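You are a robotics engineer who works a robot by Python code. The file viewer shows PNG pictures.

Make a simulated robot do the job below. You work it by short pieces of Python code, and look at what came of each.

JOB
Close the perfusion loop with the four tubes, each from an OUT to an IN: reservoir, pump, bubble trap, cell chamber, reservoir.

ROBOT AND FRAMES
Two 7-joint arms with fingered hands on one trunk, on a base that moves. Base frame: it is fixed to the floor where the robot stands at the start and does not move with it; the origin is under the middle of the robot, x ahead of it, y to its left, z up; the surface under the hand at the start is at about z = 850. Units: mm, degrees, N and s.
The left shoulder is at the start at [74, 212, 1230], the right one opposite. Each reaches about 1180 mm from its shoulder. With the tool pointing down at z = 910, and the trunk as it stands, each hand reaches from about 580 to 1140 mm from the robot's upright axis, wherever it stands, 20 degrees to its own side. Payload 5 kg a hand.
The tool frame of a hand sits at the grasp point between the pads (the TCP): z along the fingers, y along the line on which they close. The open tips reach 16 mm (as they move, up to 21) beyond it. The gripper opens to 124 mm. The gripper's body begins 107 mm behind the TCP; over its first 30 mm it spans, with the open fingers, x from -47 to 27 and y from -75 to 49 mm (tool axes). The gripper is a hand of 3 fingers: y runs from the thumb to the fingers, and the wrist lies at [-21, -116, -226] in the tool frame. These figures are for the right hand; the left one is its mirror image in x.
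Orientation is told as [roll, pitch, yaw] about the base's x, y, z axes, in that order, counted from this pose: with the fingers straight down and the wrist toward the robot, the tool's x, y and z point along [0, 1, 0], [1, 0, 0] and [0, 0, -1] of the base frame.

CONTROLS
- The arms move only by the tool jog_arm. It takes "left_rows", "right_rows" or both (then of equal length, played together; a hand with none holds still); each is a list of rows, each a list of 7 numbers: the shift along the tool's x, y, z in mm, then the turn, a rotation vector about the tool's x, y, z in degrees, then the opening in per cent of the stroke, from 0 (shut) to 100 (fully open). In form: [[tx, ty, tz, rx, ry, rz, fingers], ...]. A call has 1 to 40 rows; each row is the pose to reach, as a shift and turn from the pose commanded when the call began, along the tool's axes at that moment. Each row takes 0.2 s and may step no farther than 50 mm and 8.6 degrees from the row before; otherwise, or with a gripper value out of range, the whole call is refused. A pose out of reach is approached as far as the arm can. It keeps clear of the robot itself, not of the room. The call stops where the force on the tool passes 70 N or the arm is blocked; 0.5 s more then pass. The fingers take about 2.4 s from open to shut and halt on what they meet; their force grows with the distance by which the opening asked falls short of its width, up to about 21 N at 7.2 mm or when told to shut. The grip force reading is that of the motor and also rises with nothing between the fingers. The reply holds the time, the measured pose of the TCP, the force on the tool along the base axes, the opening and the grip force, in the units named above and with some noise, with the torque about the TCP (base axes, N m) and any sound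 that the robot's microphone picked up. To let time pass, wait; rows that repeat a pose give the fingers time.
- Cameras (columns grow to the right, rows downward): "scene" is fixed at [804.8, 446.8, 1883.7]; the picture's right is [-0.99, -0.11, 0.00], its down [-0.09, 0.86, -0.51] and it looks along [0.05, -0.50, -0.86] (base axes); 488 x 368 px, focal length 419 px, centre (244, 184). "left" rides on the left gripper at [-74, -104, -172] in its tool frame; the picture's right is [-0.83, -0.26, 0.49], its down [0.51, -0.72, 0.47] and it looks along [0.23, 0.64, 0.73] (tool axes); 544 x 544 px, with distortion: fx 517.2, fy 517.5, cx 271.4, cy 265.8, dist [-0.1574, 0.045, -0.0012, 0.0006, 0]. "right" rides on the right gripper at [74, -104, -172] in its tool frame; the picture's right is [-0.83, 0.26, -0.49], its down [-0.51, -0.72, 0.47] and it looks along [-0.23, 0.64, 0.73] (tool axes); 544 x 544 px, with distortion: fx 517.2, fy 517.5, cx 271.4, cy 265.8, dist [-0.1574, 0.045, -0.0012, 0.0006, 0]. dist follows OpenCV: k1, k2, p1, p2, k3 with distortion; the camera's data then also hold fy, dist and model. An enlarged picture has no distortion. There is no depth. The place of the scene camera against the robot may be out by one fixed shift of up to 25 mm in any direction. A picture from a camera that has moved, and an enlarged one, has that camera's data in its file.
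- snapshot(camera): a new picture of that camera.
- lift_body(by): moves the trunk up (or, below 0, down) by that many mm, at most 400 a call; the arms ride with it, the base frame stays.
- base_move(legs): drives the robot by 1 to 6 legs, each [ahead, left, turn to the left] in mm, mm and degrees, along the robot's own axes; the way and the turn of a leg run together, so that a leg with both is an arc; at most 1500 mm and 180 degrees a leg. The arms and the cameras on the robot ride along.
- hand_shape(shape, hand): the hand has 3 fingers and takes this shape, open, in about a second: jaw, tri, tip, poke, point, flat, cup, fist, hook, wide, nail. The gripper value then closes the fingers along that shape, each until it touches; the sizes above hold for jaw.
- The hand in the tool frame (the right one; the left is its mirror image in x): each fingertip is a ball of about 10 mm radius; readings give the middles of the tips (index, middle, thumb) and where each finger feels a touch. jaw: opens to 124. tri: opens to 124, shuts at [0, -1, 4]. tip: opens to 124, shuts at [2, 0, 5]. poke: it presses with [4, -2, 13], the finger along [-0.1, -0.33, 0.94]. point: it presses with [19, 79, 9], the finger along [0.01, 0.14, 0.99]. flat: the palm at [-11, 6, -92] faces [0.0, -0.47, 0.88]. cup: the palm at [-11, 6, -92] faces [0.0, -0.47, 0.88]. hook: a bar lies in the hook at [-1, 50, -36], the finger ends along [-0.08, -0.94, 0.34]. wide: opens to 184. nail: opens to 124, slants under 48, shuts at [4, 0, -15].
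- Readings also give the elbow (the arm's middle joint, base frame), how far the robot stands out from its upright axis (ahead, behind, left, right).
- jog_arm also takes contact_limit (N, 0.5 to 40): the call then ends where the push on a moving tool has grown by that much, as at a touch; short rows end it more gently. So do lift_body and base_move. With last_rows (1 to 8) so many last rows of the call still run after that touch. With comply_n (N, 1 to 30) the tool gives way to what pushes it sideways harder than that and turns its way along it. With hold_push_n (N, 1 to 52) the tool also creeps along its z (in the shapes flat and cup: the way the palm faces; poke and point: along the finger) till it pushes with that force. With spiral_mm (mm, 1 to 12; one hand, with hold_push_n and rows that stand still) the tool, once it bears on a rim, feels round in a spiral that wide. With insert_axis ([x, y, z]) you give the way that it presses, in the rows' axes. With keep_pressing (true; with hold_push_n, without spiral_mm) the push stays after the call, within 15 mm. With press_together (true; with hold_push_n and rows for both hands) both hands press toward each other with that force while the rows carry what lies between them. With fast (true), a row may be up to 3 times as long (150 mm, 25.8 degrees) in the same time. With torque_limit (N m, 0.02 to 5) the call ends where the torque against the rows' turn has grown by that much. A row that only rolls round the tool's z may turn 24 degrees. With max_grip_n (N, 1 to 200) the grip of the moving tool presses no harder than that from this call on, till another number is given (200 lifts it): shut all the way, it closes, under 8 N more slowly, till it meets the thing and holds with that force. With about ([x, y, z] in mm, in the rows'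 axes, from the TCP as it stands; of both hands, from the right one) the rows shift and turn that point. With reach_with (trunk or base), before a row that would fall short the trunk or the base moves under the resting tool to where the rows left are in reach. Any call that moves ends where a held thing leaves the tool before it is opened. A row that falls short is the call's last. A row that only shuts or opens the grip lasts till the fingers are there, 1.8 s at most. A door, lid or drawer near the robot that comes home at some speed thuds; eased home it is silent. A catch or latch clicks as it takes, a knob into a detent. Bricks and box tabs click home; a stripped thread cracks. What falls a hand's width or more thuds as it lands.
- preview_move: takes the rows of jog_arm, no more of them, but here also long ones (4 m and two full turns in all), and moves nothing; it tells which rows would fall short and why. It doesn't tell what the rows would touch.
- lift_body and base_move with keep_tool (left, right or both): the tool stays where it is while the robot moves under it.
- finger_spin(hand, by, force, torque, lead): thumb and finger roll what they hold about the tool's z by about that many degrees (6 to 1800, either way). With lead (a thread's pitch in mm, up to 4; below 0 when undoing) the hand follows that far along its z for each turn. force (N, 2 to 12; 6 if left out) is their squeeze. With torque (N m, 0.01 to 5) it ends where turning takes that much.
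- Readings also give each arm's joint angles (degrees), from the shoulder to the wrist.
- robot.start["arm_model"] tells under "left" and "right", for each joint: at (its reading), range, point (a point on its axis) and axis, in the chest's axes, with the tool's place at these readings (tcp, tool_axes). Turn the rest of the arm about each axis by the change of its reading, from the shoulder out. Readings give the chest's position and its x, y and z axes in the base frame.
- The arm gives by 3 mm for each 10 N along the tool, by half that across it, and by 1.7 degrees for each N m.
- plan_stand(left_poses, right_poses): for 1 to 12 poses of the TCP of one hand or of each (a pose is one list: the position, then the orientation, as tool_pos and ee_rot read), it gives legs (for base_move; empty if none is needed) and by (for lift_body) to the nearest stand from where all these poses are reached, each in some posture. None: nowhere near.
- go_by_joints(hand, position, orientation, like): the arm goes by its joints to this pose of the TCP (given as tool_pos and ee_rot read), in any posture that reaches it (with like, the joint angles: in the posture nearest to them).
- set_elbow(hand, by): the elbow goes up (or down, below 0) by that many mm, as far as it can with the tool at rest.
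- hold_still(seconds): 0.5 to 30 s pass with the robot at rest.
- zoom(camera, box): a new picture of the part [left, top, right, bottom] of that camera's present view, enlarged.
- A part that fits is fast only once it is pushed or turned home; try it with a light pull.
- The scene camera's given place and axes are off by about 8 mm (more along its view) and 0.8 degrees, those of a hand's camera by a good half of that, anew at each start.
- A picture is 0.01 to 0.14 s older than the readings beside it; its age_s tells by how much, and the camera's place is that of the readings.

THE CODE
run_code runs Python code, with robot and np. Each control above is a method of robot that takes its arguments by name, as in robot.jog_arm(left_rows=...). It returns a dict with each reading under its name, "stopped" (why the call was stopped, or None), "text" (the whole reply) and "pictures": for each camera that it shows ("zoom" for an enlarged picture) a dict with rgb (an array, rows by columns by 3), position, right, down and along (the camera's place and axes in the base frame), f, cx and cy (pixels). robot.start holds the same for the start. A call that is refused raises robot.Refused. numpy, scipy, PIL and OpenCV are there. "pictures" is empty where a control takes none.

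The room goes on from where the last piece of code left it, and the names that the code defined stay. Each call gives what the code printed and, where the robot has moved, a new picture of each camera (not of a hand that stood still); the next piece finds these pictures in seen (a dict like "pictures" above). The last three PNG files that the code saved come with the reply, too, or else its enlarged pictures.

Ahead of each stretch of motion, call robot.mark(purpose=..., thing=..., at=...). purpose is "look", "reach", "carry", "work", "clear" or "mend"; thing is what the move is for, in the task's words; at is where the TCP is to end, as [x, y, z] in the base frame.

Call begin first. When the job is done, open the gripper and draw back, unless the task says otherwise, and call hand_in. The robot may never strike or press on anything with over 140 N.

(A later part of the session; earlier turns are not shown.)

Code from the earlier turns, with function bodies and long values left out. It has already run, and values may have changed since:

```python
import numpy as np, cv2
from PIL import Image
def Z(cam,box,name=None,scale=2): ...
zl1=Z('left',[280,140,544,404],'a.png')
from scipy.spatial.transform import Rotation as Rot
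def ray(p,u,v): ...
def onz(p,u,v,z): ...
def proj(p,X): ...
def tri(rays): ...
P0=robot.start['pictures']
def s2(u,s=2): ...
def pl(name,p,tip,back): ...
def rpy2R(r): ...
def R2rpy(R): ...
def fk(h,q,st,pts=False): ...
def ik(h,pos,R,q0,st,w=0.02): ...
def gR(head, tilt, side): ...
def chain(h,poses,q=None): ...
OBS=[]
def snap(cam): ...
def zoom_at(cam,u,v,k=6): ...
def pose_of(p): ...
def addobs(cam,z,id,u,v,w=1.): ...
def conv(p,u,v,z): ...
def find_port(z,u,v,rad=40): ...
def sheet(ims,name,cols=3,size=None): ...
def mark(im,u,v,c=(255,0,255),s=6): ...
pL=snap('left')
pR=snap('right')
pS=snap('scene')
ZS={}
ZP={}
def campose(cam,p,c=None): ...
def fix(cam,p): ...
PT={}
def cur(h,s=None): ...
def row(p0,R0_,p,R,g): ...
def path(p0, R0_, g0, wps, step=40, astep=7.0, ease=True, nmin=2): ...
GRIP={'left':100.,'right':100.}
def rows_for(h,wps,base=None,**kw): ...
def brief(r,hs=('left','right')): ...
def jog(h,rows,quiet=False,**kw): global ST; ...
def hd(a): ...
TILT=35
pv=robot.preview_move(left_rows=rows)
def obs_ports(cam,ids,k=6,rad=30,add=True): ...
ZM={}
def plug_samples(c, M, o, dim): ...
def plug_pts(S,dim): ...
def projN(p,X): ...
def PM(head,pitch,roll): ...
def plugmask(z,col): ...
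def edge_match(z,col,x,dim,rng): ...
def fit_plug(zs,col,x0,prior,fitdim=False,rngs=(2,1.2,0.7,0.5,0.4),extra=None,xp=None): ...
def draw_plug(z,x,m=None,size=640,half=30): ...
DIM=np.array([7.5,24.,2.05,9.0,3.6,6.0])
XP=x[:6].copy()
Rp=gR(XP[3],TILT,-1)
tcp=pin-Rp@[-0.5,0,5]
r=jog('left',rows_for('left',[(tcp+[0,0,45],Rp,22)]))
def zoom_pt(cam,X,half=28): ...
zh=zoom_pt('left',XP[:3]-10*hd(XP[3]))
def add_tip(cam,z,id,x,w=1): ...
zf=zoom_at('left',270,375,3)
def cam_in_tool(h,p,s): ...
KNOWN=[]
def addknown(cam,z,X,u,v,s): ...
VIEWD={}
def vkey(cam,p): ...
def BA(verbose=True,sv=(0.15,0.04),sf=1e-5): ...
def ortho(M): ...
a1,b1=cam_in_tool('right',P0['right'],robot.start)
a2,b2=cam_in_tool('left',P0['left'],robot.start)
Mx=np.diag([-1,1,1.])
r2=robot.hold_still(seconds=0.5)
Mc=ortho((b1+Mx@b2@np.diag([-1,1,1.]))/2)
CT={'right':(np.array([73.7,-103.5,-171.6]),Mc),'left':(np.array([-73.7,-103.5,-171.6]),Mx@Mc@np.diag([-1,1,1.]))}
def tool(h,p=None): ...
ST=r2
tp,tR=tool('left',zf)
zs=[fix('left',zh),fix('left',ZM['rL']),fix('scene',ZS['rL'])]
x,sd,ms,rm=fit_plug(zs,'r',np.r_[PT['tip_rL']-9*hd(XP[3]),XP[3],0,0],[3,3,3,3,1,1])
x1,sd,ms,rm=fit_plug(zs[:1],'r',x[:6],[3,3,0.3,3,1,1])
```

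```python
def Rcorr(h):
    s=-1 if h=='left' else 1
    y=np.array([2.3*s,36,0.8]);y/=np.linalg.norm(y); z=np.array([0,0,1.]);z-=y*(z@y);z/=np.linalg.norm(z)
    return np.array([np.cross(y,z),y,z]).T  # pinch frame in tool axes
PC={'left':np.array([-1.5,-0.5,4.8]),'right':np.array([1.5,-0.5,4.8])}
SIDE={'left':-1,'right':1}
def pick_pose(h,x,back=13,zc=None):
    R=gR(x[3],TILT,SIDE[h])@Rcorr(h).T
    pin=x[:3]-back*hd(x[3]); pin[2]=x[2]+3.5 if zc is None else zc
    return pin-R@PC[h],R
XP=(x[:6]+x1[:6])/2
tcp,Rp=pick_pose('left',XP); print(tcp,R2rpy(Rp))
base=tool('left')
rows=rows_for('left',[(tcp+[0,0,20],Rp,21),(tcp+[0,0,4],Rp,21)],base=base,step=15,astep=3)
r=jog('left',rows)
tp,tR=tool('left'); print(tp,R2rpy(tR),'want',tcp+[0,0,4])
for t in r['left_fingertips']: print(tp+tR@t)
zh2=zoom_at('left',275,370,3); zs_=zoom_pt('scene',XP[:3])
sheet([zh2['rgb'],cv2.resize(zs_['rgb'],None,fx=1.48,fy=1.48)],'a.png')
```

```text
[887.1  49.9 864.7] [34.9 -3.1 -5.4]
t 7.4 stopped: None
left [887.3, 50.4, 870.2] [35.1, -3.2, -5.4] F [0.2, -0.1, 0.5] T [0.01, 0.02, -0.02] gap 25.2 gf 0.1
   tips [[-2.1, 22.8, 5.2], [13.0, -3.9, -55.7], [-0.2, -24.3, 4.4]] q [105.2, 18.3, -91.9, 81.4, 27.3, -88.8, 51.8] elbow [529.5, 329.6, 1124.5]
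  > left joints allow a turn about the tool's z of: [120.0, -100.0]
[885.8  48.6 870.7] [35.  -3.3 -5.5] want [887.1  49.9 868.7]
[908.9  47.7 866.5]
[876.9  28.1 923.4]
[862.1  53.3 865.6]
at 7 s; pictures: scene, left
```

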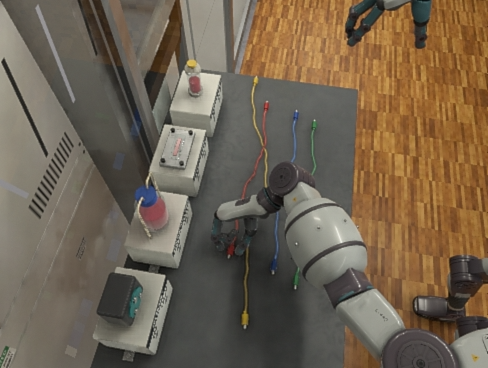

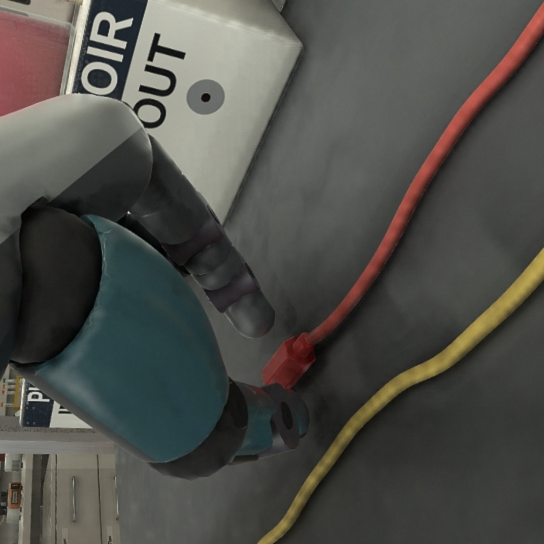

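```python
ims=obs_ports('left',['resOUT'],add=False)
zh2=zoom_pt('left',XP[:3]-10*hd(XP[3]))
x2,sd,ms,rm=fit_plug([fix('left',zh2)],'r',XP,[3,3,0.3,3,1,1],rngs=(3,2,1.2,0.7,0.5,0.4)); print(np.round(x2,2).tolist(),np.round(sd,2).tolist(),rm)
ims.append(draw_plug(fix('left',zh2),x2,ms[0],544))
zs_=zoom_pt('scene',XP[:3]); ims.append(draw_plug(fix('scene',zs_),np.r_[XP,DIM],None,544,45))
sheet(ims,'a.png')
```

```text
resOUT off mm 0.1 -1.53 area mm2 19.0
[888.78, 63.49, 856.58, 81.9, -0.52, 1.61, 7.5, 24.0, 2.05, 9.0, 3.6, 6.0] [0.32, 0.42, 0.26, 0.38, 0.33, 0.51, 0.0, 0.0, 0.0, 0.0, 0.0, 0.0] 0.7102252576596042
at 7 s; pictures: a.png
```

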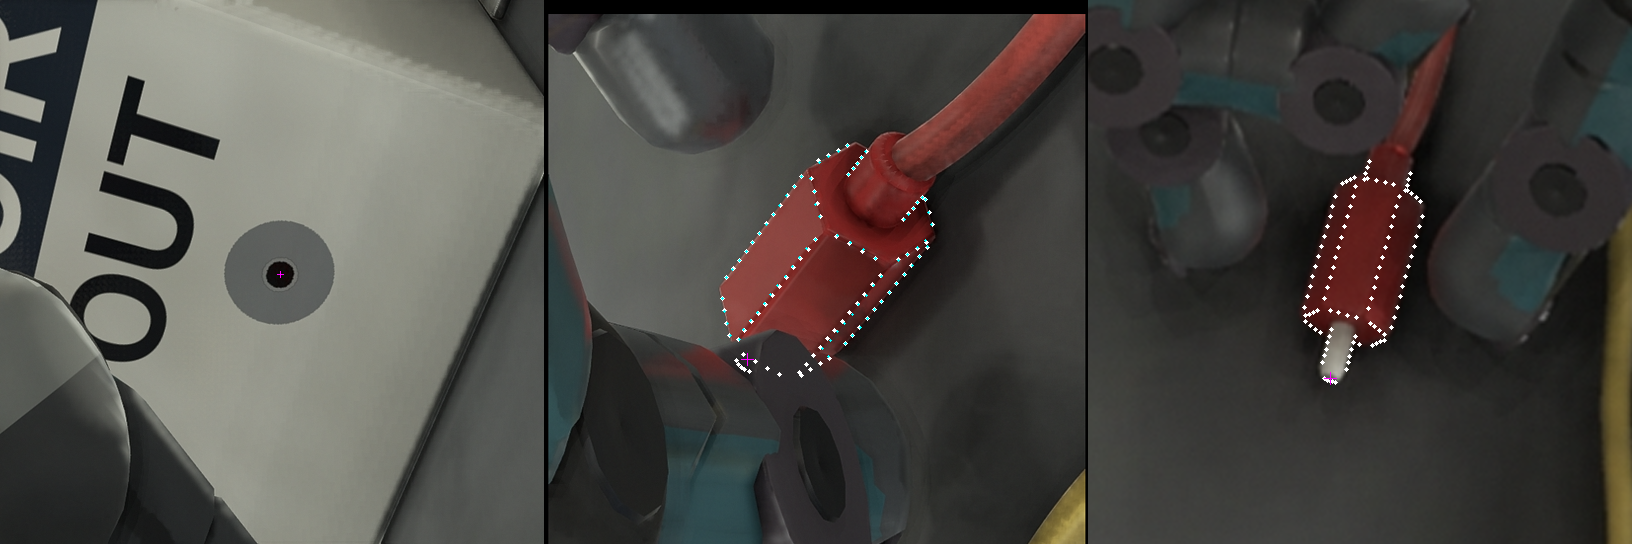

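```python
import copy
ims=obs_ports('left',['resOUT'])
add_tip('left',zh2,'tip_rL',x2,0.5)
READ={}
def note_read(h,p,s): READ[vkey(h,p)]=(np.array(s[h+'_tool_pos'],float),np.array(s[h+'_ee_rot'],float))
READ[vkey('left',pL)]=(np.array([697.45,251.4,1332.95]),np.array([-0.1,0,0.1]))
READ[vkey('right',pR)]=(np.array([583.65,-302.2,1265.65]),np.array([0,0,0.]))
READ[vkey('left',ZM['yL'])]=(np.array([813.1,128.7,1092.9]),np.array([21.1,-0.8,-5.1]))
READ[vkey('left',zh)]=(np.array([887.3,47.9,910.05]),np.array([34.95,0.27,-7.55]))
note_read('left',zh2,ST)
def from_read(h,p,usecamrot=True):
    t,e=READ[vkey(h,p)]; R=tool(h,p)[1] if usecamrot else rpy2R(e); M=R@CT[h][1]
    return dict(position=t+R@CT[h][0],right=M[:,0],down=M[:,1],along=M[:,2])
OBS_A=list(OBS); 
BA(False); BA(False,sv=(1.0,0.04)); 
for k,v in VIEWD.items():
    if k in READ: 
        p=[o[1] for o in OBS if vkey(o[0],o[1])==k][0]; M=campose(k[0],p,np.zeros(6))[1]
        print(k[0],'fit dev',M@v[:3],'reading-cam',READ[k][0]-tool(k[0],p)[0])
OBS[:]=[(o[0],o[1] if o[0]=='scene' else from_read(o[0],o[1]))+o[2:] for o in OBS_A]
BA(False); BA(False,sv=(1.0,0.04))
OBS[:]=OBS_A
```

```text
resOUT off mm 0.1 -1.53 area mm2 19.0
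cost 44.8 F [-0.0, 0.0, -0.0]
scene [-1.42, -7.21, -2.25, -0.39, -0.26, -0.07] sd [3.31, 2.46, 1.83, 0.09, 0.16, 0.15] rms mm 0.12
left [0.41, 1.66, 2.65, -0.71, 0.18, 0.6] sd [1.2, 1.3, 1.94, 0.13, 0.07, 0.11] rms mm 0.09
right [0.35, -0.87, -2.52, 0.19, -0.08, 0.42] sd [2.08, 2.45, 2.11, 0.2, 0.13, 0.13] rms mm 0.03
head -3.71 span 711.3
cost 23.4 F [-0.0, 0.0, -0.0]
scene [0.23, -7.19, -1.42, -0.38, -0.32, -0.13] sd [3.6, 2.54, 2.45, 0.09, 0.18, 0.17] rms mm 0.12
left [0.86, 1.79, 2.24, -0.75, 0.17, 0.55] sd [1.27, 1.38, 2.02, 0.18, 0.11, 0.15] rms mm 0.05
right [0.56, -0.61, -2.13, 0.19, -0.11, 0.36] sd [2.2, 2.48, 2.25, 0.22, 0.14, 0.16] rms mm 0.03
head -3.63 span 710.9
left fit dev [ 0.2  0.1 -0.3] reading-cam [ 0.1  0.3 -0.9]
left fit dev [-0.5 -0.1 -0.1] reading-cam [ 0.9 -0.3 -0.7]
left fit dev [ 0.  -0.8  0.4] reading-cam [-0.3 -1.3  1.2]
right fit dev [-0.1  0.   0.2] reading-cam [-0.  -0.   0.5]
left fit dev [ 0.4  0.9 -0.2] reading-cam [ 1.5  1.8 -0.5]
cost 48.3 F [0.0, 0.0, -0.0]
scene [-2.94, -8.12, -1.74, -0.39, -0.13, 0.07] sd [3.32, 2.46, 1.84, 0.09, 0.16, 0.15] rms mm 0.13
left [1.06, 1.93, 1.39, -0.57, 0.17, 0.74] sd [1.18, 1.31, 1.91, 0.13, 0.08, 0.11] rms mm 0.11
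right [-0.24, -0.5, -3.15, 0.06, -0.03, 0.55] sd [2.07, 2.43, 2.13, 0.2, 0.13, 0.14] rms mm 0.03
head -3.91 span 711.0
cost 23.7 F [-0.0, 0.0, -0.0]
scene [-0.05, -7.64, -0.74, -0.38, -0.3, -0.09] sd [3.6, 2.53, 2.44, 0.09, 0.18, 0.17] rms mm 0.12
left [1.06, 1.94, 1.54, -0.68, 0.16, 0.55] sd [1.27, 1.38, 1.98, 0.18, 0.11, 0.15] rms mm 0.05
right [0.33, -0.62, -1.69, 0.17, -0.09, 0.39] sd [2.2, 2.48, 2.21, 0.22, 0.14, 0.16] rms mm 0.03
head -3.67 span 710.4
at 7 s; pictures: 092_zoom.png
```

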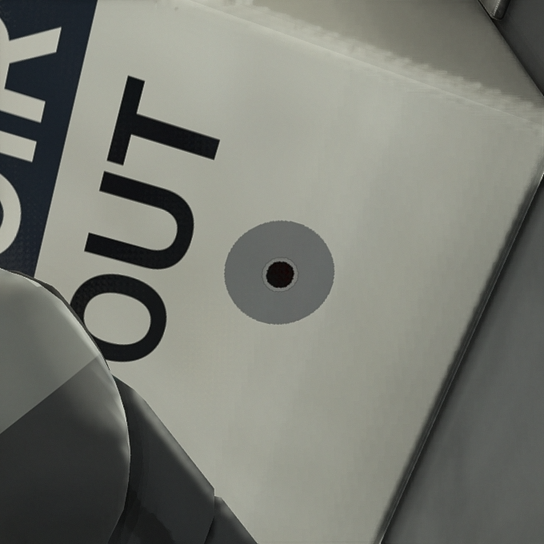

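```python
tp,tR=tool('left')
side=np.cross(hd(XP[3]),[0,0,1])
rows=[row(tp,tR,tp+side*2.2*min(1,(i+1)/2)+[0,0,-d],tR,21) for i,d in enumerate([1.5,3,4,5,5.7,6.4,7.1,7.8,8.5,9.2,9.9,10.6])]
r=jog('left',rows,contact_limit=2.0)
tp,tR=tool('left'); print(tp,R2rpy(tR))
for t in r['left_fingertips']: print(tp+tR@t)
zh2=zoom_pt('left',XP[:3]-10*hd(XP[3])); zs_=zoom_pt('scene',XP[:3])
sheet([zh2['rgb'],draw_plug(fix('scene',zs_),np.r_[XP,DIM],None,544,45)],'a.png')
```

```text
t 8.6 stopped: stopped in row 4 (left hand): the force on the tool changed by as much as was asked; the commanded pose now lies on the row's line, as far along as the tool got
left [889.4, 47.2, 868.3] [35.0, -3.1, -5.4] F [-0.1, 0.6, 0.7] T [-0.01, -0.01, -0.05] gap 24.9 gf 0.1
   tips [[-2.1, 22.8, 5.2], [13.0, -3.9, -55.7], [-0.2, -24.3, 4.4]] q [105.0, 17.9, -91.9, 80.8, 27.1, -88.5, 51.6] elbow [527.0, 327.9, 1125.1]
  > left_touch: [-, -, [-4.4, -28.6, 16.0]]
  > left joints allow a turn about the tool's z of: [120.0, -100.0]
  > stopped in row 4 (left hand): the force on the tool changed by as much as was asked; the commanded pose now lies on the row's line, as far along as the tool got
[887.6  48.6 867.9] [35.  -3.3 -5.5]
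[910.7  47.6 863.7]
[878.7  28.  920.6]
[863.9  53.2 862.8]
at 9 s; pictures: scene, a.png
```

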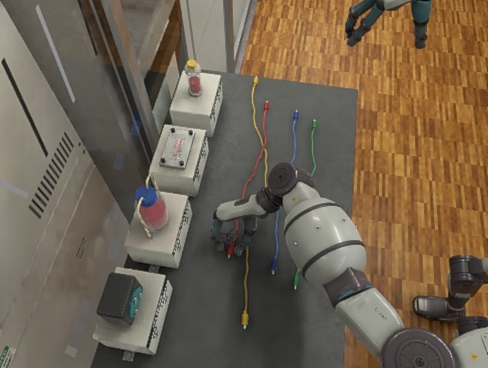

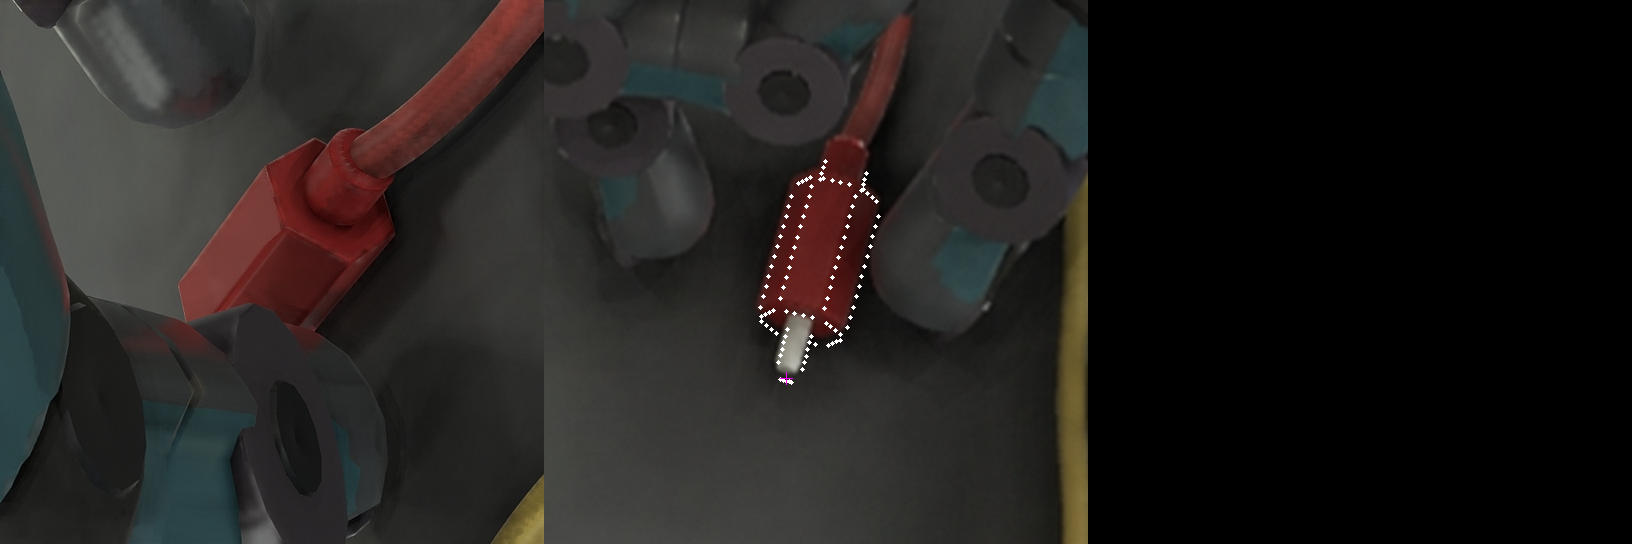

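```python
zf_=fix('scene',zs_)
x3,sd,ms,rm=fit_plug([zf_],'r',XP,[3,3,0.01,3,0.3,1]); print(np.round(x3,2).tolist())
def undraw(z,x,u,v,size=544,half=45):
    c=x[:3];M=PM(*x[3:6]); sc=z['f']/((c-z['position'])@z['along']); ctr=projN(z,(c-10*M[:,0])[None])[0]; k=size/(2*half*sc)
    return (u-size/2)/k+ctr[0],(v-size/2)/k+ctr[1]
th=onz(zf_,*undraw(zf_,XP,926-544,277),863); ix=onz(zf_,*undraw(zf_,XP,660-544,205),863.5)
print(th,ix,(th+ix)/2, 'target',x3[:3]-13*hd(x3[3]), 'tips by cam',[tp+tR@t for t in r['left_fingertips']])
d=x3[:3]-13*hd(x3[3])-(th+ix)/2; print(d@hd(x3[3]),d@side)
```

```text
[889.14, 62.96, 856.43, 82.5, -0.22, -0.52, 7.5, 24.0, 2.05, 9.0, 3.6, 6.0]
[868.8  55.8 863. ] [914.1  48.2 863.5] [891.4  52.  863.2] target [887.4  50.1 856.4] tips by cam [array([910.7,  47.6, 863.7]), array([878.7,  28. , 920.6]), array([863.9,  53.2, 862.8])]
-2.4559766280631816 -3.7006399708265136
at 9 s; pictures: none, as the robot has not moved
```

```python
tp,tR=tool('left')
d=-3.7*side-1.5*hd(XP[3])
rows=[row(tp,tR,tp+d*0.6,tR,21),row(tp,tR,tp+d,tR,18),row(tp,tR,tp+d+[0,0,-0.8],tR,14),row(tp,tR,tp+d+[0,0,-0.8],tR,0)]+[row(tp,tR,tp+d+[0,0,-0.8],tR,0)]*2
r=jog('left',rows)
tp,tR=tool('left'); print(tp,R2rpy(tR))
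zh2=zoom_pt('left',XP[:3]-10*hd(XP[3])); zs_=zoom_pt('scene',XP[:3])
sheet([zh2['rgb'],draw_plug(fix('scene',zs_),x3,None,544,45)],'a.png',2)
```

```text
t 10.6 stopped: None
left [886.1, 46.9, 868.6] [35.0, -3.4, -5.3] F [-0.4, 0.0, 4.6] T [0.03, 0.02, 0.0] gap 11.9 gf 4.9
   tips [[-4.2, 8.8, 2.9], [12.9, -3.9, -68.8], [0.1, -9.4, 0.1]] q [104.9, 18.1, -91.8, 81.4, 27.0, -88.9, 51.9] elbow [524.4, 324.2, 1121.9]
  > left_mean force: [-0.31, 0.14, 3.19]
  > left_touch: [[-5.6, 4.4, 5.1], -, [-3.2, -3.4, 3.3]]
  > right_mean force: [-0.04, 0.1, 0.08]
  > left joints allow a turn about the tool's z of: [130.0, -100.0]
[884.8  46.9 868.8] [34.9 -3.4 -5.4]
at 11 s; pictures: scene, left, a.png
```

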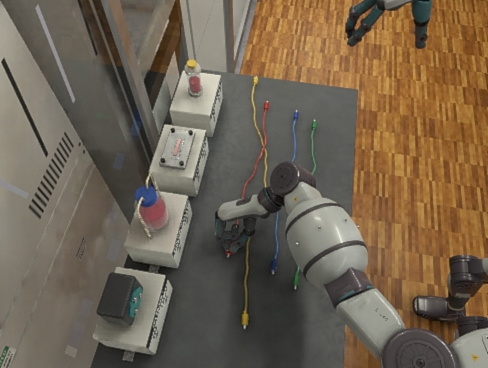

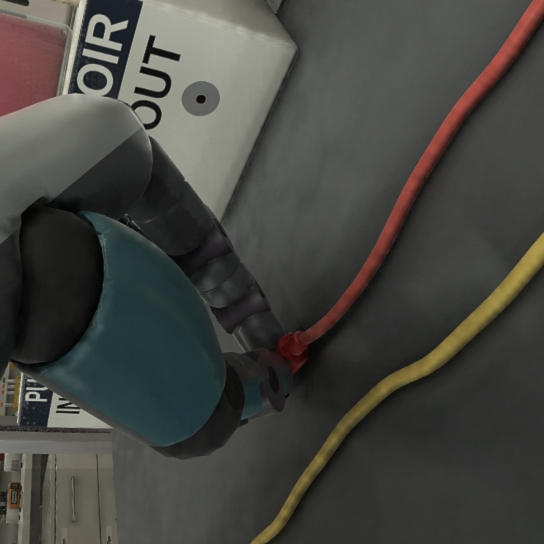

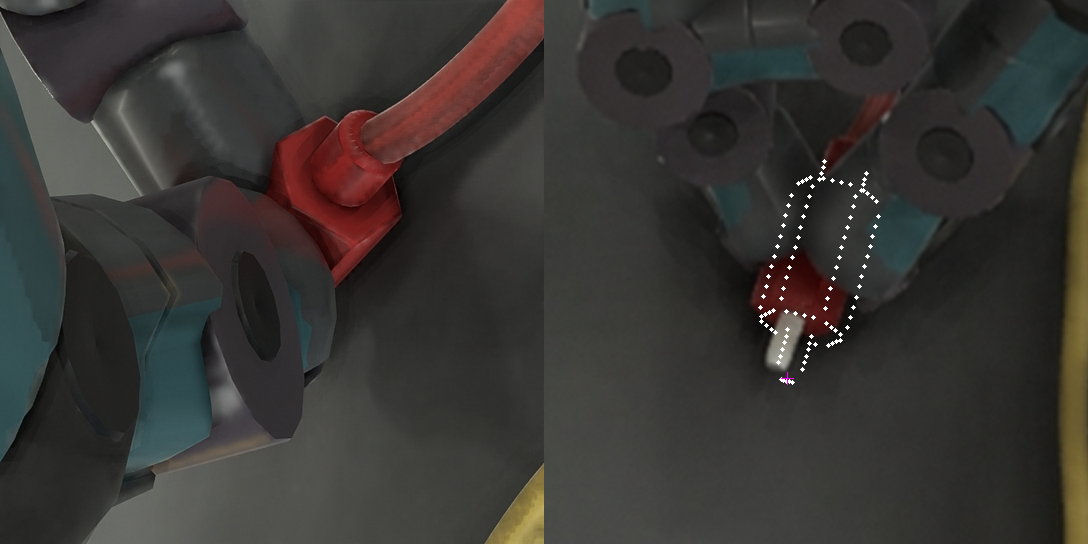

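```python
tp,tR=tool('left')
robot.mark(purpose='mend',thing='red tube, left plug',at=(tp+[0,0,25]).tolist())
rows=[row(tp,tR,tp+[0,0,0.5],tR,20),row(tp,tR,tp+[0,0,3],tR,24),row(tp,tR,tp+[0,0,14],tR,30),row(tp,tR,tp+[0,0,25],tR,36)]
r=jog('left',rows)
r=robot.hand_shape(shape='nail',hand='left'); ST=r; GRIP['left']=100; brief(r,('left',))
tp,tR=tool('left')
r=jog('left',[row(tp,tR,tp,tR,20)])
tp,tR=tool('left')
zh2=zoom_at('left',275,350,3); zs_=zoom_pt('scene',tp)
zp=zoom_pt('left',XP[:3]-10*hd(XP[3]))
sheet([zh2['rgb'],cv2.resize(zs_['rgb'],None,fx=2,fy=2,interpolation=cv2.INTER_CUBIC)],'a.png',2)
```

```text
t 13.1 stopped: None
left [885.8, 47.1, 892.7] [35.0, -3.3, -5.3] F [-0.1, 0.3, 0.0] T [0.01, -0.01, -0.01] gap 42.5 gf 0.1
   tips [[-1.5, 32.3, 5.4], [12.6, -3.5, -57.1], [-0.5, -32.5, 4.3]] q [106.0, 18.5, -90.4, 82.5, 27.8, -90.3, 50.6] elbow [531.0, 328.9, 1133.8]
  > left joints allow a turn about the tool's z of: [130.0, -50.0]
t 14.0 stopped: None
left [886.0, 47.2, 892.6] [35.1, -3.2, -5.4] F [0.2, -0.6, -0.6] T [0.03, 0.04, 0.0] gap 117.1 gf 0.0
   tips [[-0.7, 68.6, 4.2], [12.6, -3.5, -57.1], [0.6, -70.9, 2.8]] q [106.0, 18.5, -90.4, 82.5, 27.8, -90.4, 50.6] elbow [531.0, 328.9, 1133.8]
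t 16.5 stopped: None
left [886.0, 47.2, 892.6] [35.0, -3.1, -5.5] F [0.4, -1.1, 0.1] T [0.05, -0.01, 0.01] gap 25.3 gf 0.1
   tips [[-4.9, 20.8, -15.3], [12.6, -3.5, -57.1], [-3.2, -23.5, -15.4]] q [106.0, 18.5, -90.4, 82.5, 27.8, -90.4, 50.6] elbow [531.0, 328.9, 1133.8]
  > left_mean force: [0.11, -0.07, -0.05]
  > right_mean force: [0.05, 0.09, -0.08]
  > left joints allow a turn about the tool's z of: [130.0, -50.0]
at 17 s; pictures: scene, left, a.png
```

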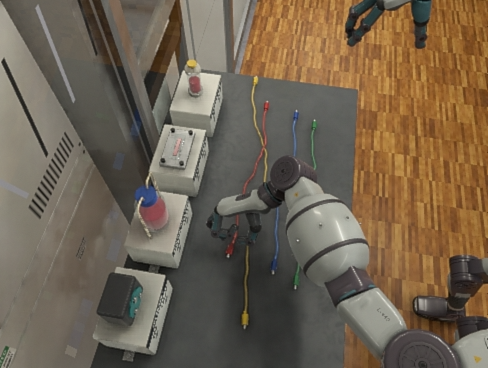

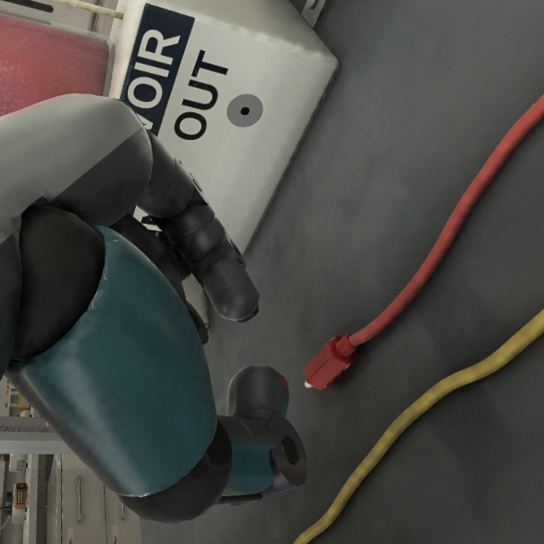

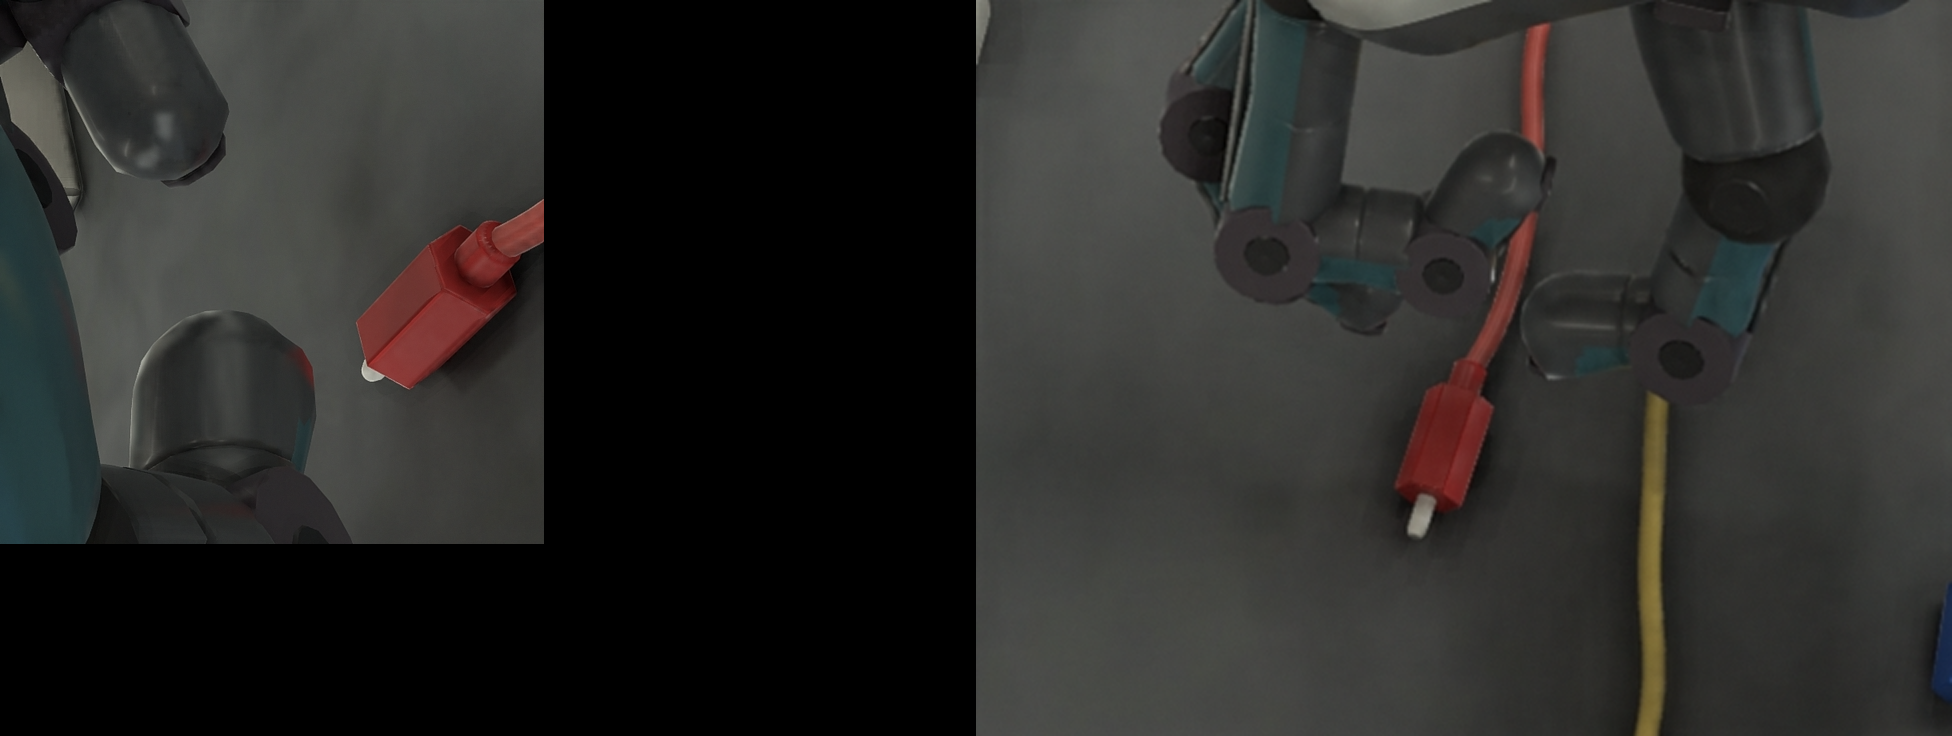

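```python
XP=fit_plug([fix('left',zp),fix('scene',zs_)],'r',x3[:6]+[1,0,0,0,0,0],[3,3,0.5,3,1,1],rngs=(3,2,1.2,0.7,0.5,0.4))[0][:6]; print(XP)
HEAD=-3.62
CS={'left':1,'right':-1}
def gRr(h,head,t,roll=0):
    R=gR(head,t,CS[h]); return Rot.from_rotvec(hd(head)*np.radians(roll)).as_matrix()@R
def pose6(h,P,head,t=5,roll=0,back=0):
    R=gRr(h,head,t,roll); p=np.array(P,float)-back*hd(head)-R@[-4*CS[h],-1,-11]
    return list(map(float,np.r_[p,R2rpy(R)]))
Lp={'r':((888,48,857),82),'y':((831,218,857),94),'b':((771,79,857),85),'g':((713,110,857),86)}
Rp_={'r':((850,-200,857),-92),'y':((880,-541,857),-94),'b':((740,-410,857),-93),'g':((683,-378,857),-93)}
Lport={'r':'pumpIN','y':'pumpOUT','b':'cellIN','g':'resIN'}; Rport={'r':'resOUT','y':'bubIN','b':'bubOUT','g':'cellOUT'}
def show(nm,**kw):
    o=robot.plan_stand(**kw); print(nm,{k:v for k,v in o.items() if k in('legs','by')} if o else None, '' if o is None or 'legs' in o else o.get('text'))
for roll in (0,20,35):
    show(f'cross roll {roll}',right_poses=[pose6('right',*Lp[c]) for c in 'rybg']+[pose6('right',PT[Lport[c]],HEAD,5,roll,16) for c in 'rybg'],
         left_poses=[pose6('left',*Rp_[c]) for c in 'rybg']+[pose6('left',PT[Rport[c]],HEAD,5,-roll,16) for c in 'rybg'])
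show('own side',left_poses=[pose6('left',*Lp[c]) for c in 'rybg']+[pose6('left',PT[Lport[c]],HEAD,5,0,16) for c in 'rybg'],
         right_poses=[pose6('right',*Rp_[c]) for c in 'rybg']+[pose6('right',PT[Rport[c]],HEAD,5,0,16) for c in 'rybg'])
for c in 'rybg':
    show('L own '+c,left_poses=[pose6('left',*Lp[c]),pose6('left',PT[Lport[c]],HEAD,5,0,16)])
    show('R own '+c,right_poses=[pose6('right',*Rp_[c]),pose6('right',PT[Rport[c]],HEAD,5,0,16)])
    show('R cross '+c,right_poses=[pose6('right',*Lp[c]),pose6('right',PT[Lport[c]],HEAD,5,20,16)])
    show('L cross '+c,left_poses=[pose6('left',*Rp_[c]),pose6('left',PT[Rport[c]],HEAD,5,-20,16)])
```

```text
[891.8  62.  856.6  79.6  -0.3   0. ]
cross roll 0 {'legs': None, 'by': None} 
cross roll 20 {'legs': [[525.0, -75.0, 0.0]], 'by': 100.0} 
cross roll 35 {'legs': [[450.0, -75.0, 0.0]], 'by': 100.0} 
own side {'legs': [[225.0, -75.0, 0.0]], 'by': -200.0} 
L own r {'legs': [[225.0, -75.0, 0.0]], 'by': 0.0} 
R own r {'legs': [[150.0, 150.0, 0.0]], 'by': -100.0} 
R cross r {'legs': [[225.0, 150.0, 0.0]], 'by': -200.0} 
L cross r {'legs': [[150.0, -150.0, 0.0]], 'by': 0.0} 
L own y {'legs': [[150.0, 0.0, 0.0]], 'by': -100.0} 
R own y {'legs': [[225.0, -75.0, 0.0]], 'by': -100.0} 
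R cross y {'legs': [[150.0, 150.0, 0.0], [0.0, 0.0, 15.0]], 'by': 0.0} 
L cross y {'legs': [[225.0, -225.0, 0.0]], 'by': 0.0} 
L own b {'legs': [[225.0, -150.0, 0.0]], 'by': 0.0} 
R own b {'legs': [[150.0, 0.0, 0.0]], 'by': 0.0} 
R cross b {'legs': [[150.0, 75.0, 0.0]], 'by': 0.0} 
L cross b {'legs': [[225.0, -300.0, 0.0]], 'by': 0.0} 
L own g {'legs': [[150.0, -150.0, 0.0]], 'by': 0.0} 
R own g {'legs': [[150.0, 75.0, 0.0]], 'by': 0.0} 
R cross g {'legs': [[150.0, 150.0, 0.0]], 'by': -100.0} 
L cross g {'legs': [[225.0, -150.0, 0.0]], 'by': 0.0}
at 17 s; pictures: scene
```

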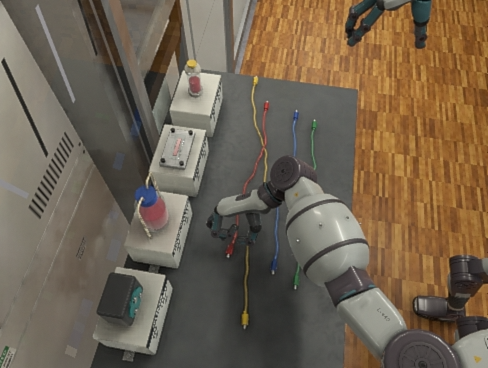

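```python
import os; print(sorted(os.listdir('.'))[-30:])
tp,tR=tool('left'); tips=[tp+tR@t for t in ST['left_fingertips']]; print('by cam',tips); p0,R=cur('left'); print('by reading',[p0+R@t for t in ST['left_fingertips']])
zt_=zoom_pt('left',tips[2],22); zi_=zoom_pt('left',tips[0],22); zs2_=zoom_pt('scene',(tips[0]+tips[2])/2)
def circ(z,X,r,im,k=1):
    u=proj(z,X); rr=r*z['f']/((X-z['position'])@z['along']); im=np.ascontiguousarray(im).copy()
    cv2.circle(im,(int(((u[0]+.5)*k-.5)*16),int(((u[1]+.5)*k-.5)*16)),int(rr*k*16),(255,0,255),1,cv2.LINE_AA,4); return im
a=circ(fix('left',zt_),tips[2],10,zt_['rgb']); b=circ(fix('left',zi_),tips[0],9,zi_['rgb'])
sheet([a,b],'a.png',2)
c=cv2.resize(zs2_['rgb'],None,fx=3,fy=3,interpolation=cv2.INTER_CUBIC)
for X,rr in zip(tips,(9,9,10)): c=circ(fix('scene',zs2_),X,rr,c,3)
Image.fromarray(c).save('b.png')
Sf=fix('scene',pS); Lf=fix('left',pL); Rf=fix('right',pR)
print('bottle cap top',tri([ray(Sf,145.5,194.5),ray(Lf,445,62)]))
print('trap cap top',tri([ray(Sf,191,63),ray(Rf,347,152)]))
print('pump top front corners',tri([ray(Sf,132,276),ray(fix('left',zl1),s2(232),s2(143))]),tri([ray(Sf,121,315),ray(fix('left',zl1),s2(14),s2(268))]))
print('res band corner',tri([ray(fix('scene',ZP['res']),s2(1361-976),s2(663)),ray(fix('left',zl1),s2(617),s2(237))]))
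print('feet',onz(Sf,414,305,30),onz(Sf,418,355,30))
```

```text
['.link', '.mark', '.new', '.shown', 'a.png', 'b.png', 'c.png', 'now.json', 'pics', 'printed.txt']
by cam [array([903.9,  31.4, 905.2]), array([876.3,  24.3, 948. ]), array([860. ,  36.9, 903.7])]
by reading [array([904.9,  32.5, 903.4]), array([877.5,  25.5, 946.3]), array([861. ,  38.1, 902.1])]
bottle cap top (array([1069.7,   29. , 1088. ]), [np.float64(1.5608644195615549), np.float64(1.5608644195614432)])
trap cap top (array([1044.4, -390.2, 1067.4]), [np.float64(1.1409991347648207), np.float64(1.1409991347646025)])
pump top front corners (array([1070.7,  197.4, 1033. ]), [np.float64(1.4138564068643409), np.float64(1.4138564068645454)]) (array([1071.3,  279. , 1038.8]), [np.float64(1.4077938356196875), np.float64(1.4077938356198179)])
res band corner (array([1015.7,  111. ,  954.3]), [np.float64(0.3917857599065436), np.float64(0.39178575990646014)])
feet [122.8 -97.2  30. ] [125.2 109.   30. ]
at 17 s; pictures: a.png, b.png
```

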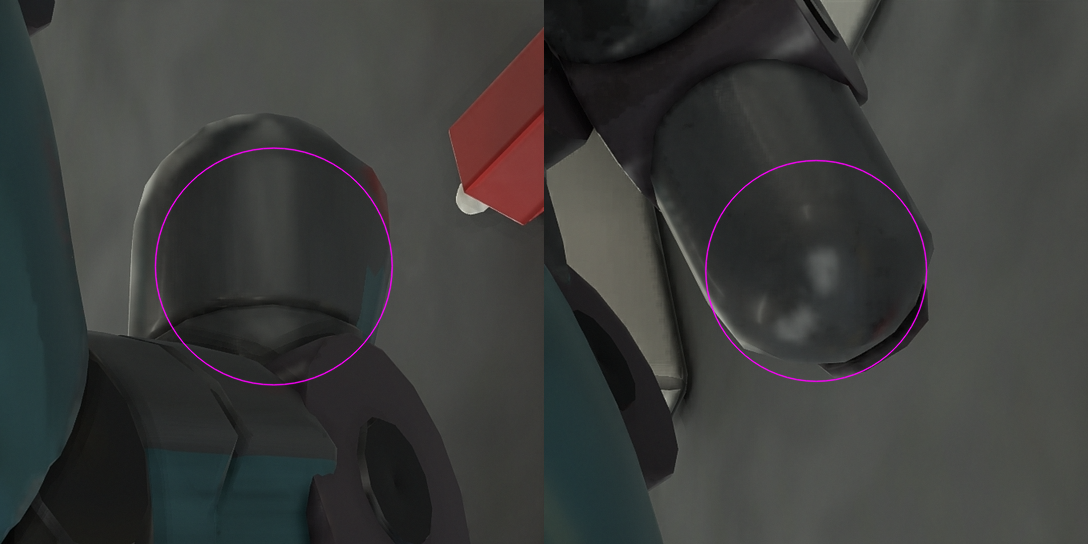

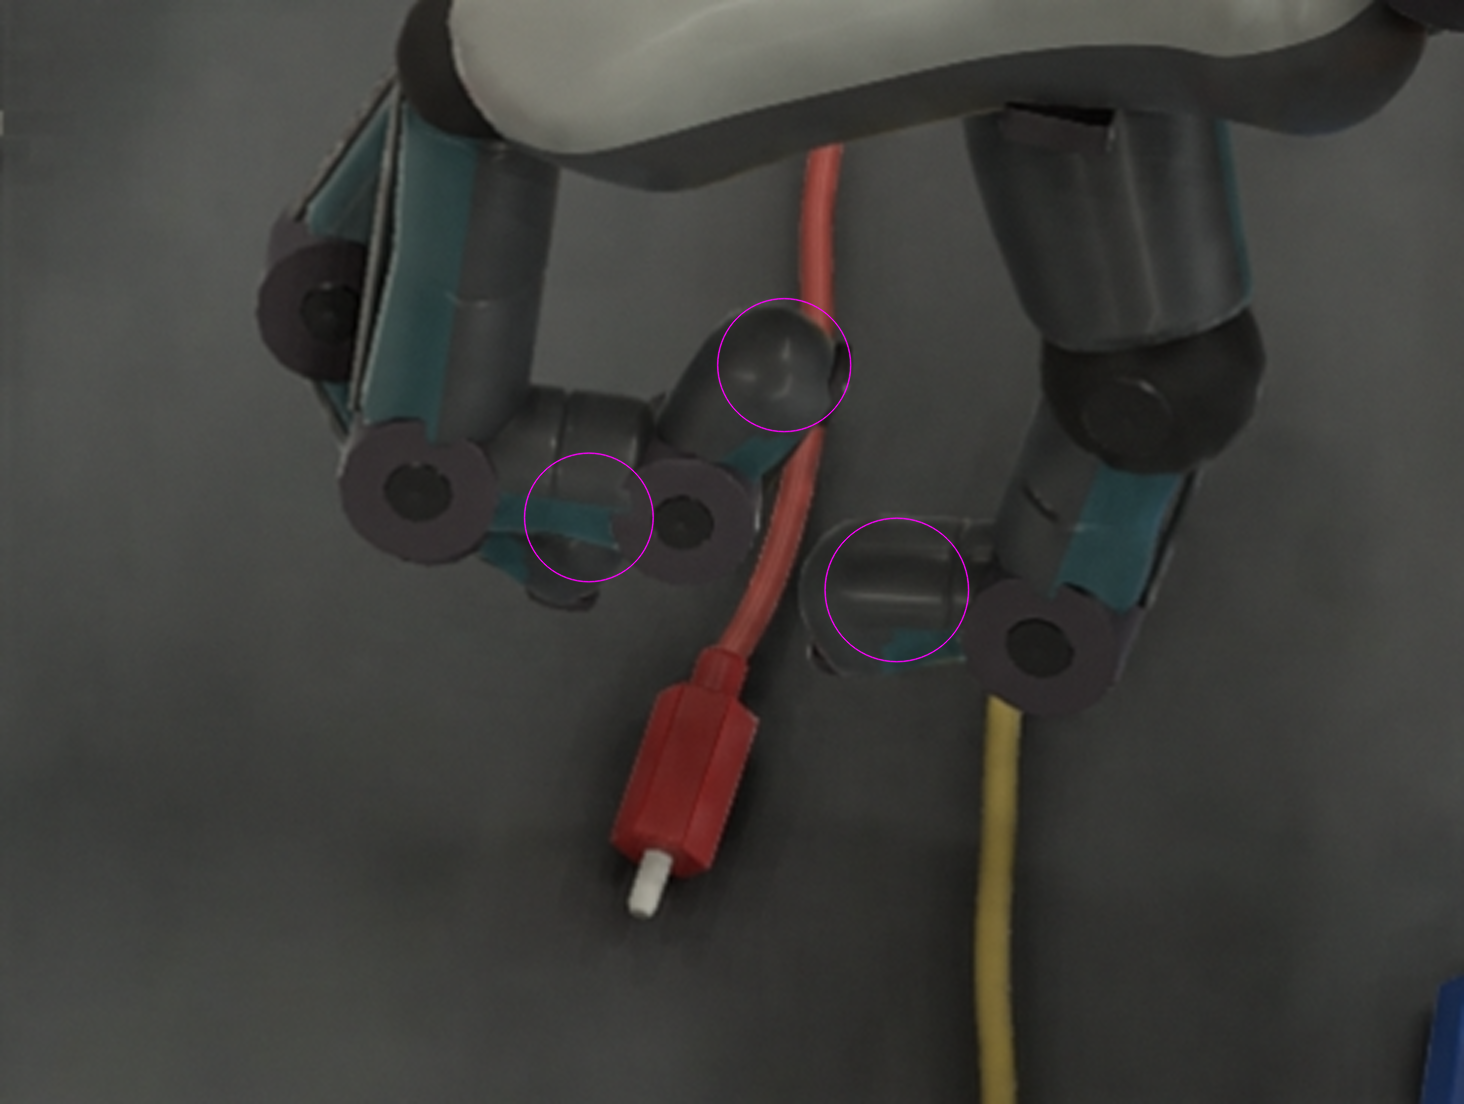

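```python
zS=fix('scene',zs2_); tpm=(tp+p0)/2
def on_toolx(z,u,v,xv):
    o,d=ray(z,u,v); o=tR.T@(o-tpm); d=tR.T@d; return o+d*(xv-o[0])/d[0]
for nm,u,v,xv in [('mid PIP',418,491,25),('mid DIP',683,523,22),('mid tip',770,370,12.6),('idx PIP',330,312,3),('thumb IP',1040,647,8),('thumb MCP',1150,385,-5),('thumb tip',880,597,-3.2),('thumb nail',820,660,0),('idx nail',565,605,-4),('palm edge',660,190,30),('palm edge2',540,150,28)]:
    print(nm,on_toolx(zS,s2(u,3),s2(v,3),xv))
print(sorted(os.listdir('pics'))[-25:])
```

```text
mid PIP [ 25.   41.2 -34.2]
mid DIP [ 22.    5.2 -36.1]
mid tip [ 12.6  -2.2 -56.9]
idx PIP [  3.   59.6 -45.3]
thumb IP [  8.  -45.3 -19.6]
thumb MCP [ -5.  -52.8 -56.4]
thumb tip [ -3.2 -21.8 -14.7]
thumb nail [ -0.  -15.4  -4.5]
idx nail [-4.  21.5 -1.8]
palm edge [ 30.   15.1 -91.2]
palm edge2 [ 28.   31.8 -92.1]
['120_left.png', '120_right.json', '120_right.png', '120_scene.json', '120_scene.png', '141_left.json', '141_left.png', '141_right.json', '141_right.png', '141_scene.json', '141_scene.png', '142_left.json', '142_left.png', '143_left.json', '143_left.png', '144_zoom.json', '144_zoom.png', '145_left.json', '145_left.png', '146_zoom.json', '146_zoom.png', '147_scene.json', '147_scene.png', '148_zoom.json', '148_zoom.png']
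at 17 s; pictures: none, as the robot has not moved
```

```python
import json
fs=sorted(os.listdir('pics'),key=lambda s:int(s.split('_')[0]))
print([f for f in fs if f.endswith('png') and 92<int(f.split('_')[0])<121])
print(open('pics/144_zoom.json').read()[:600])
```

```text
['093_left.png', '095_left.png', '096_left.png', '097_zoom.png', '098_scene.png', '099_zoom.png', '100_left.png', '100_right.png', '100_scene.png', '101_left.png', '103_left.png', '104_left.png', '105_zoom.png', '106_scene.png', '107_zoom.png', '108_right.png', '108_scene.png', '108_left.png', '109_left.png', '112_left.png', '114_left.png', '115_zoom.png', '116_scene.png', '117_zoom.png', '118_left.png', '119_zoom.png', '120_scene.png', '120_left.png', '120_right.png']
{"position": [761.4, -101.7, 986.4], "right": [-0.249, -0.3744, -0.8932], "down": [-0.6465, 0.7509, -0.1346], "along": [0.7211, 0.544, -0.429], "f": 2143.1, "cx": 316.6, "cy": -296.0, "age_s": 0.029}
at 17 s; pictures: none, as the robot has not moved
```

```python
def load(n):
    j=json.load(open(f'pics/{n}.json')); j={k:(np.array(v) if isinstance(v,list) else v) for k,v in j.items()}; j['rgb']=np.array(Image.open(f'pics/{n}.png').convert('RGB')); return j
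a=load('105_zoom'); b=load('107_zoom'); print(a['position'],b['position'])
xa,sd,ms,rm=fit_plug([fix('left',a),fix('scene',b)],'r',[891,62,856.5,80,0,0],[3,3,2,4,3,8],rngs=(2,1.2,0.7,0.5,0.4)); print(np.round(xa,2).tolist(),rm)
tq,tQ=tool('left',a); tps=[tq+tQ@t for t in [[-4.2,8.8,2.9],[0.1,-9.4,0.1]]]
print([PM(*xa[3:6]).T@(t-xa[:3]) for t in tps])
ims=[]
for cam,z,m in (('left',a,ms[0]),('scene',b,ms[1])):
    zz=fix(cam,z); im=z['rgb']
    for X,rr in zip(tps,(9,10.5)): im=circ(zz,X,rr,im)
    zz['rgb']=np.clip(im.astype(float)*1.6,0,255).astype(np.uint8); ims.append(draw_plug(zz,xa,m,900,30))
sheet(ims,'a.png',2)
```

```text
[ 761.3 -100.8  961. ] [ 804.8  446.8 1883.7]
[890.77, 61.06, 856.17, 77.47, -0.54, 1.79, 7.5, 24.0, 2.05, 9.0, 3.6, 6.0] 0.7267609773134587
[array([-15.8,  -6.2,   8.4]), array([-16.2,  12.4,  11.5])]
at 17 s; pictures: a.png
```

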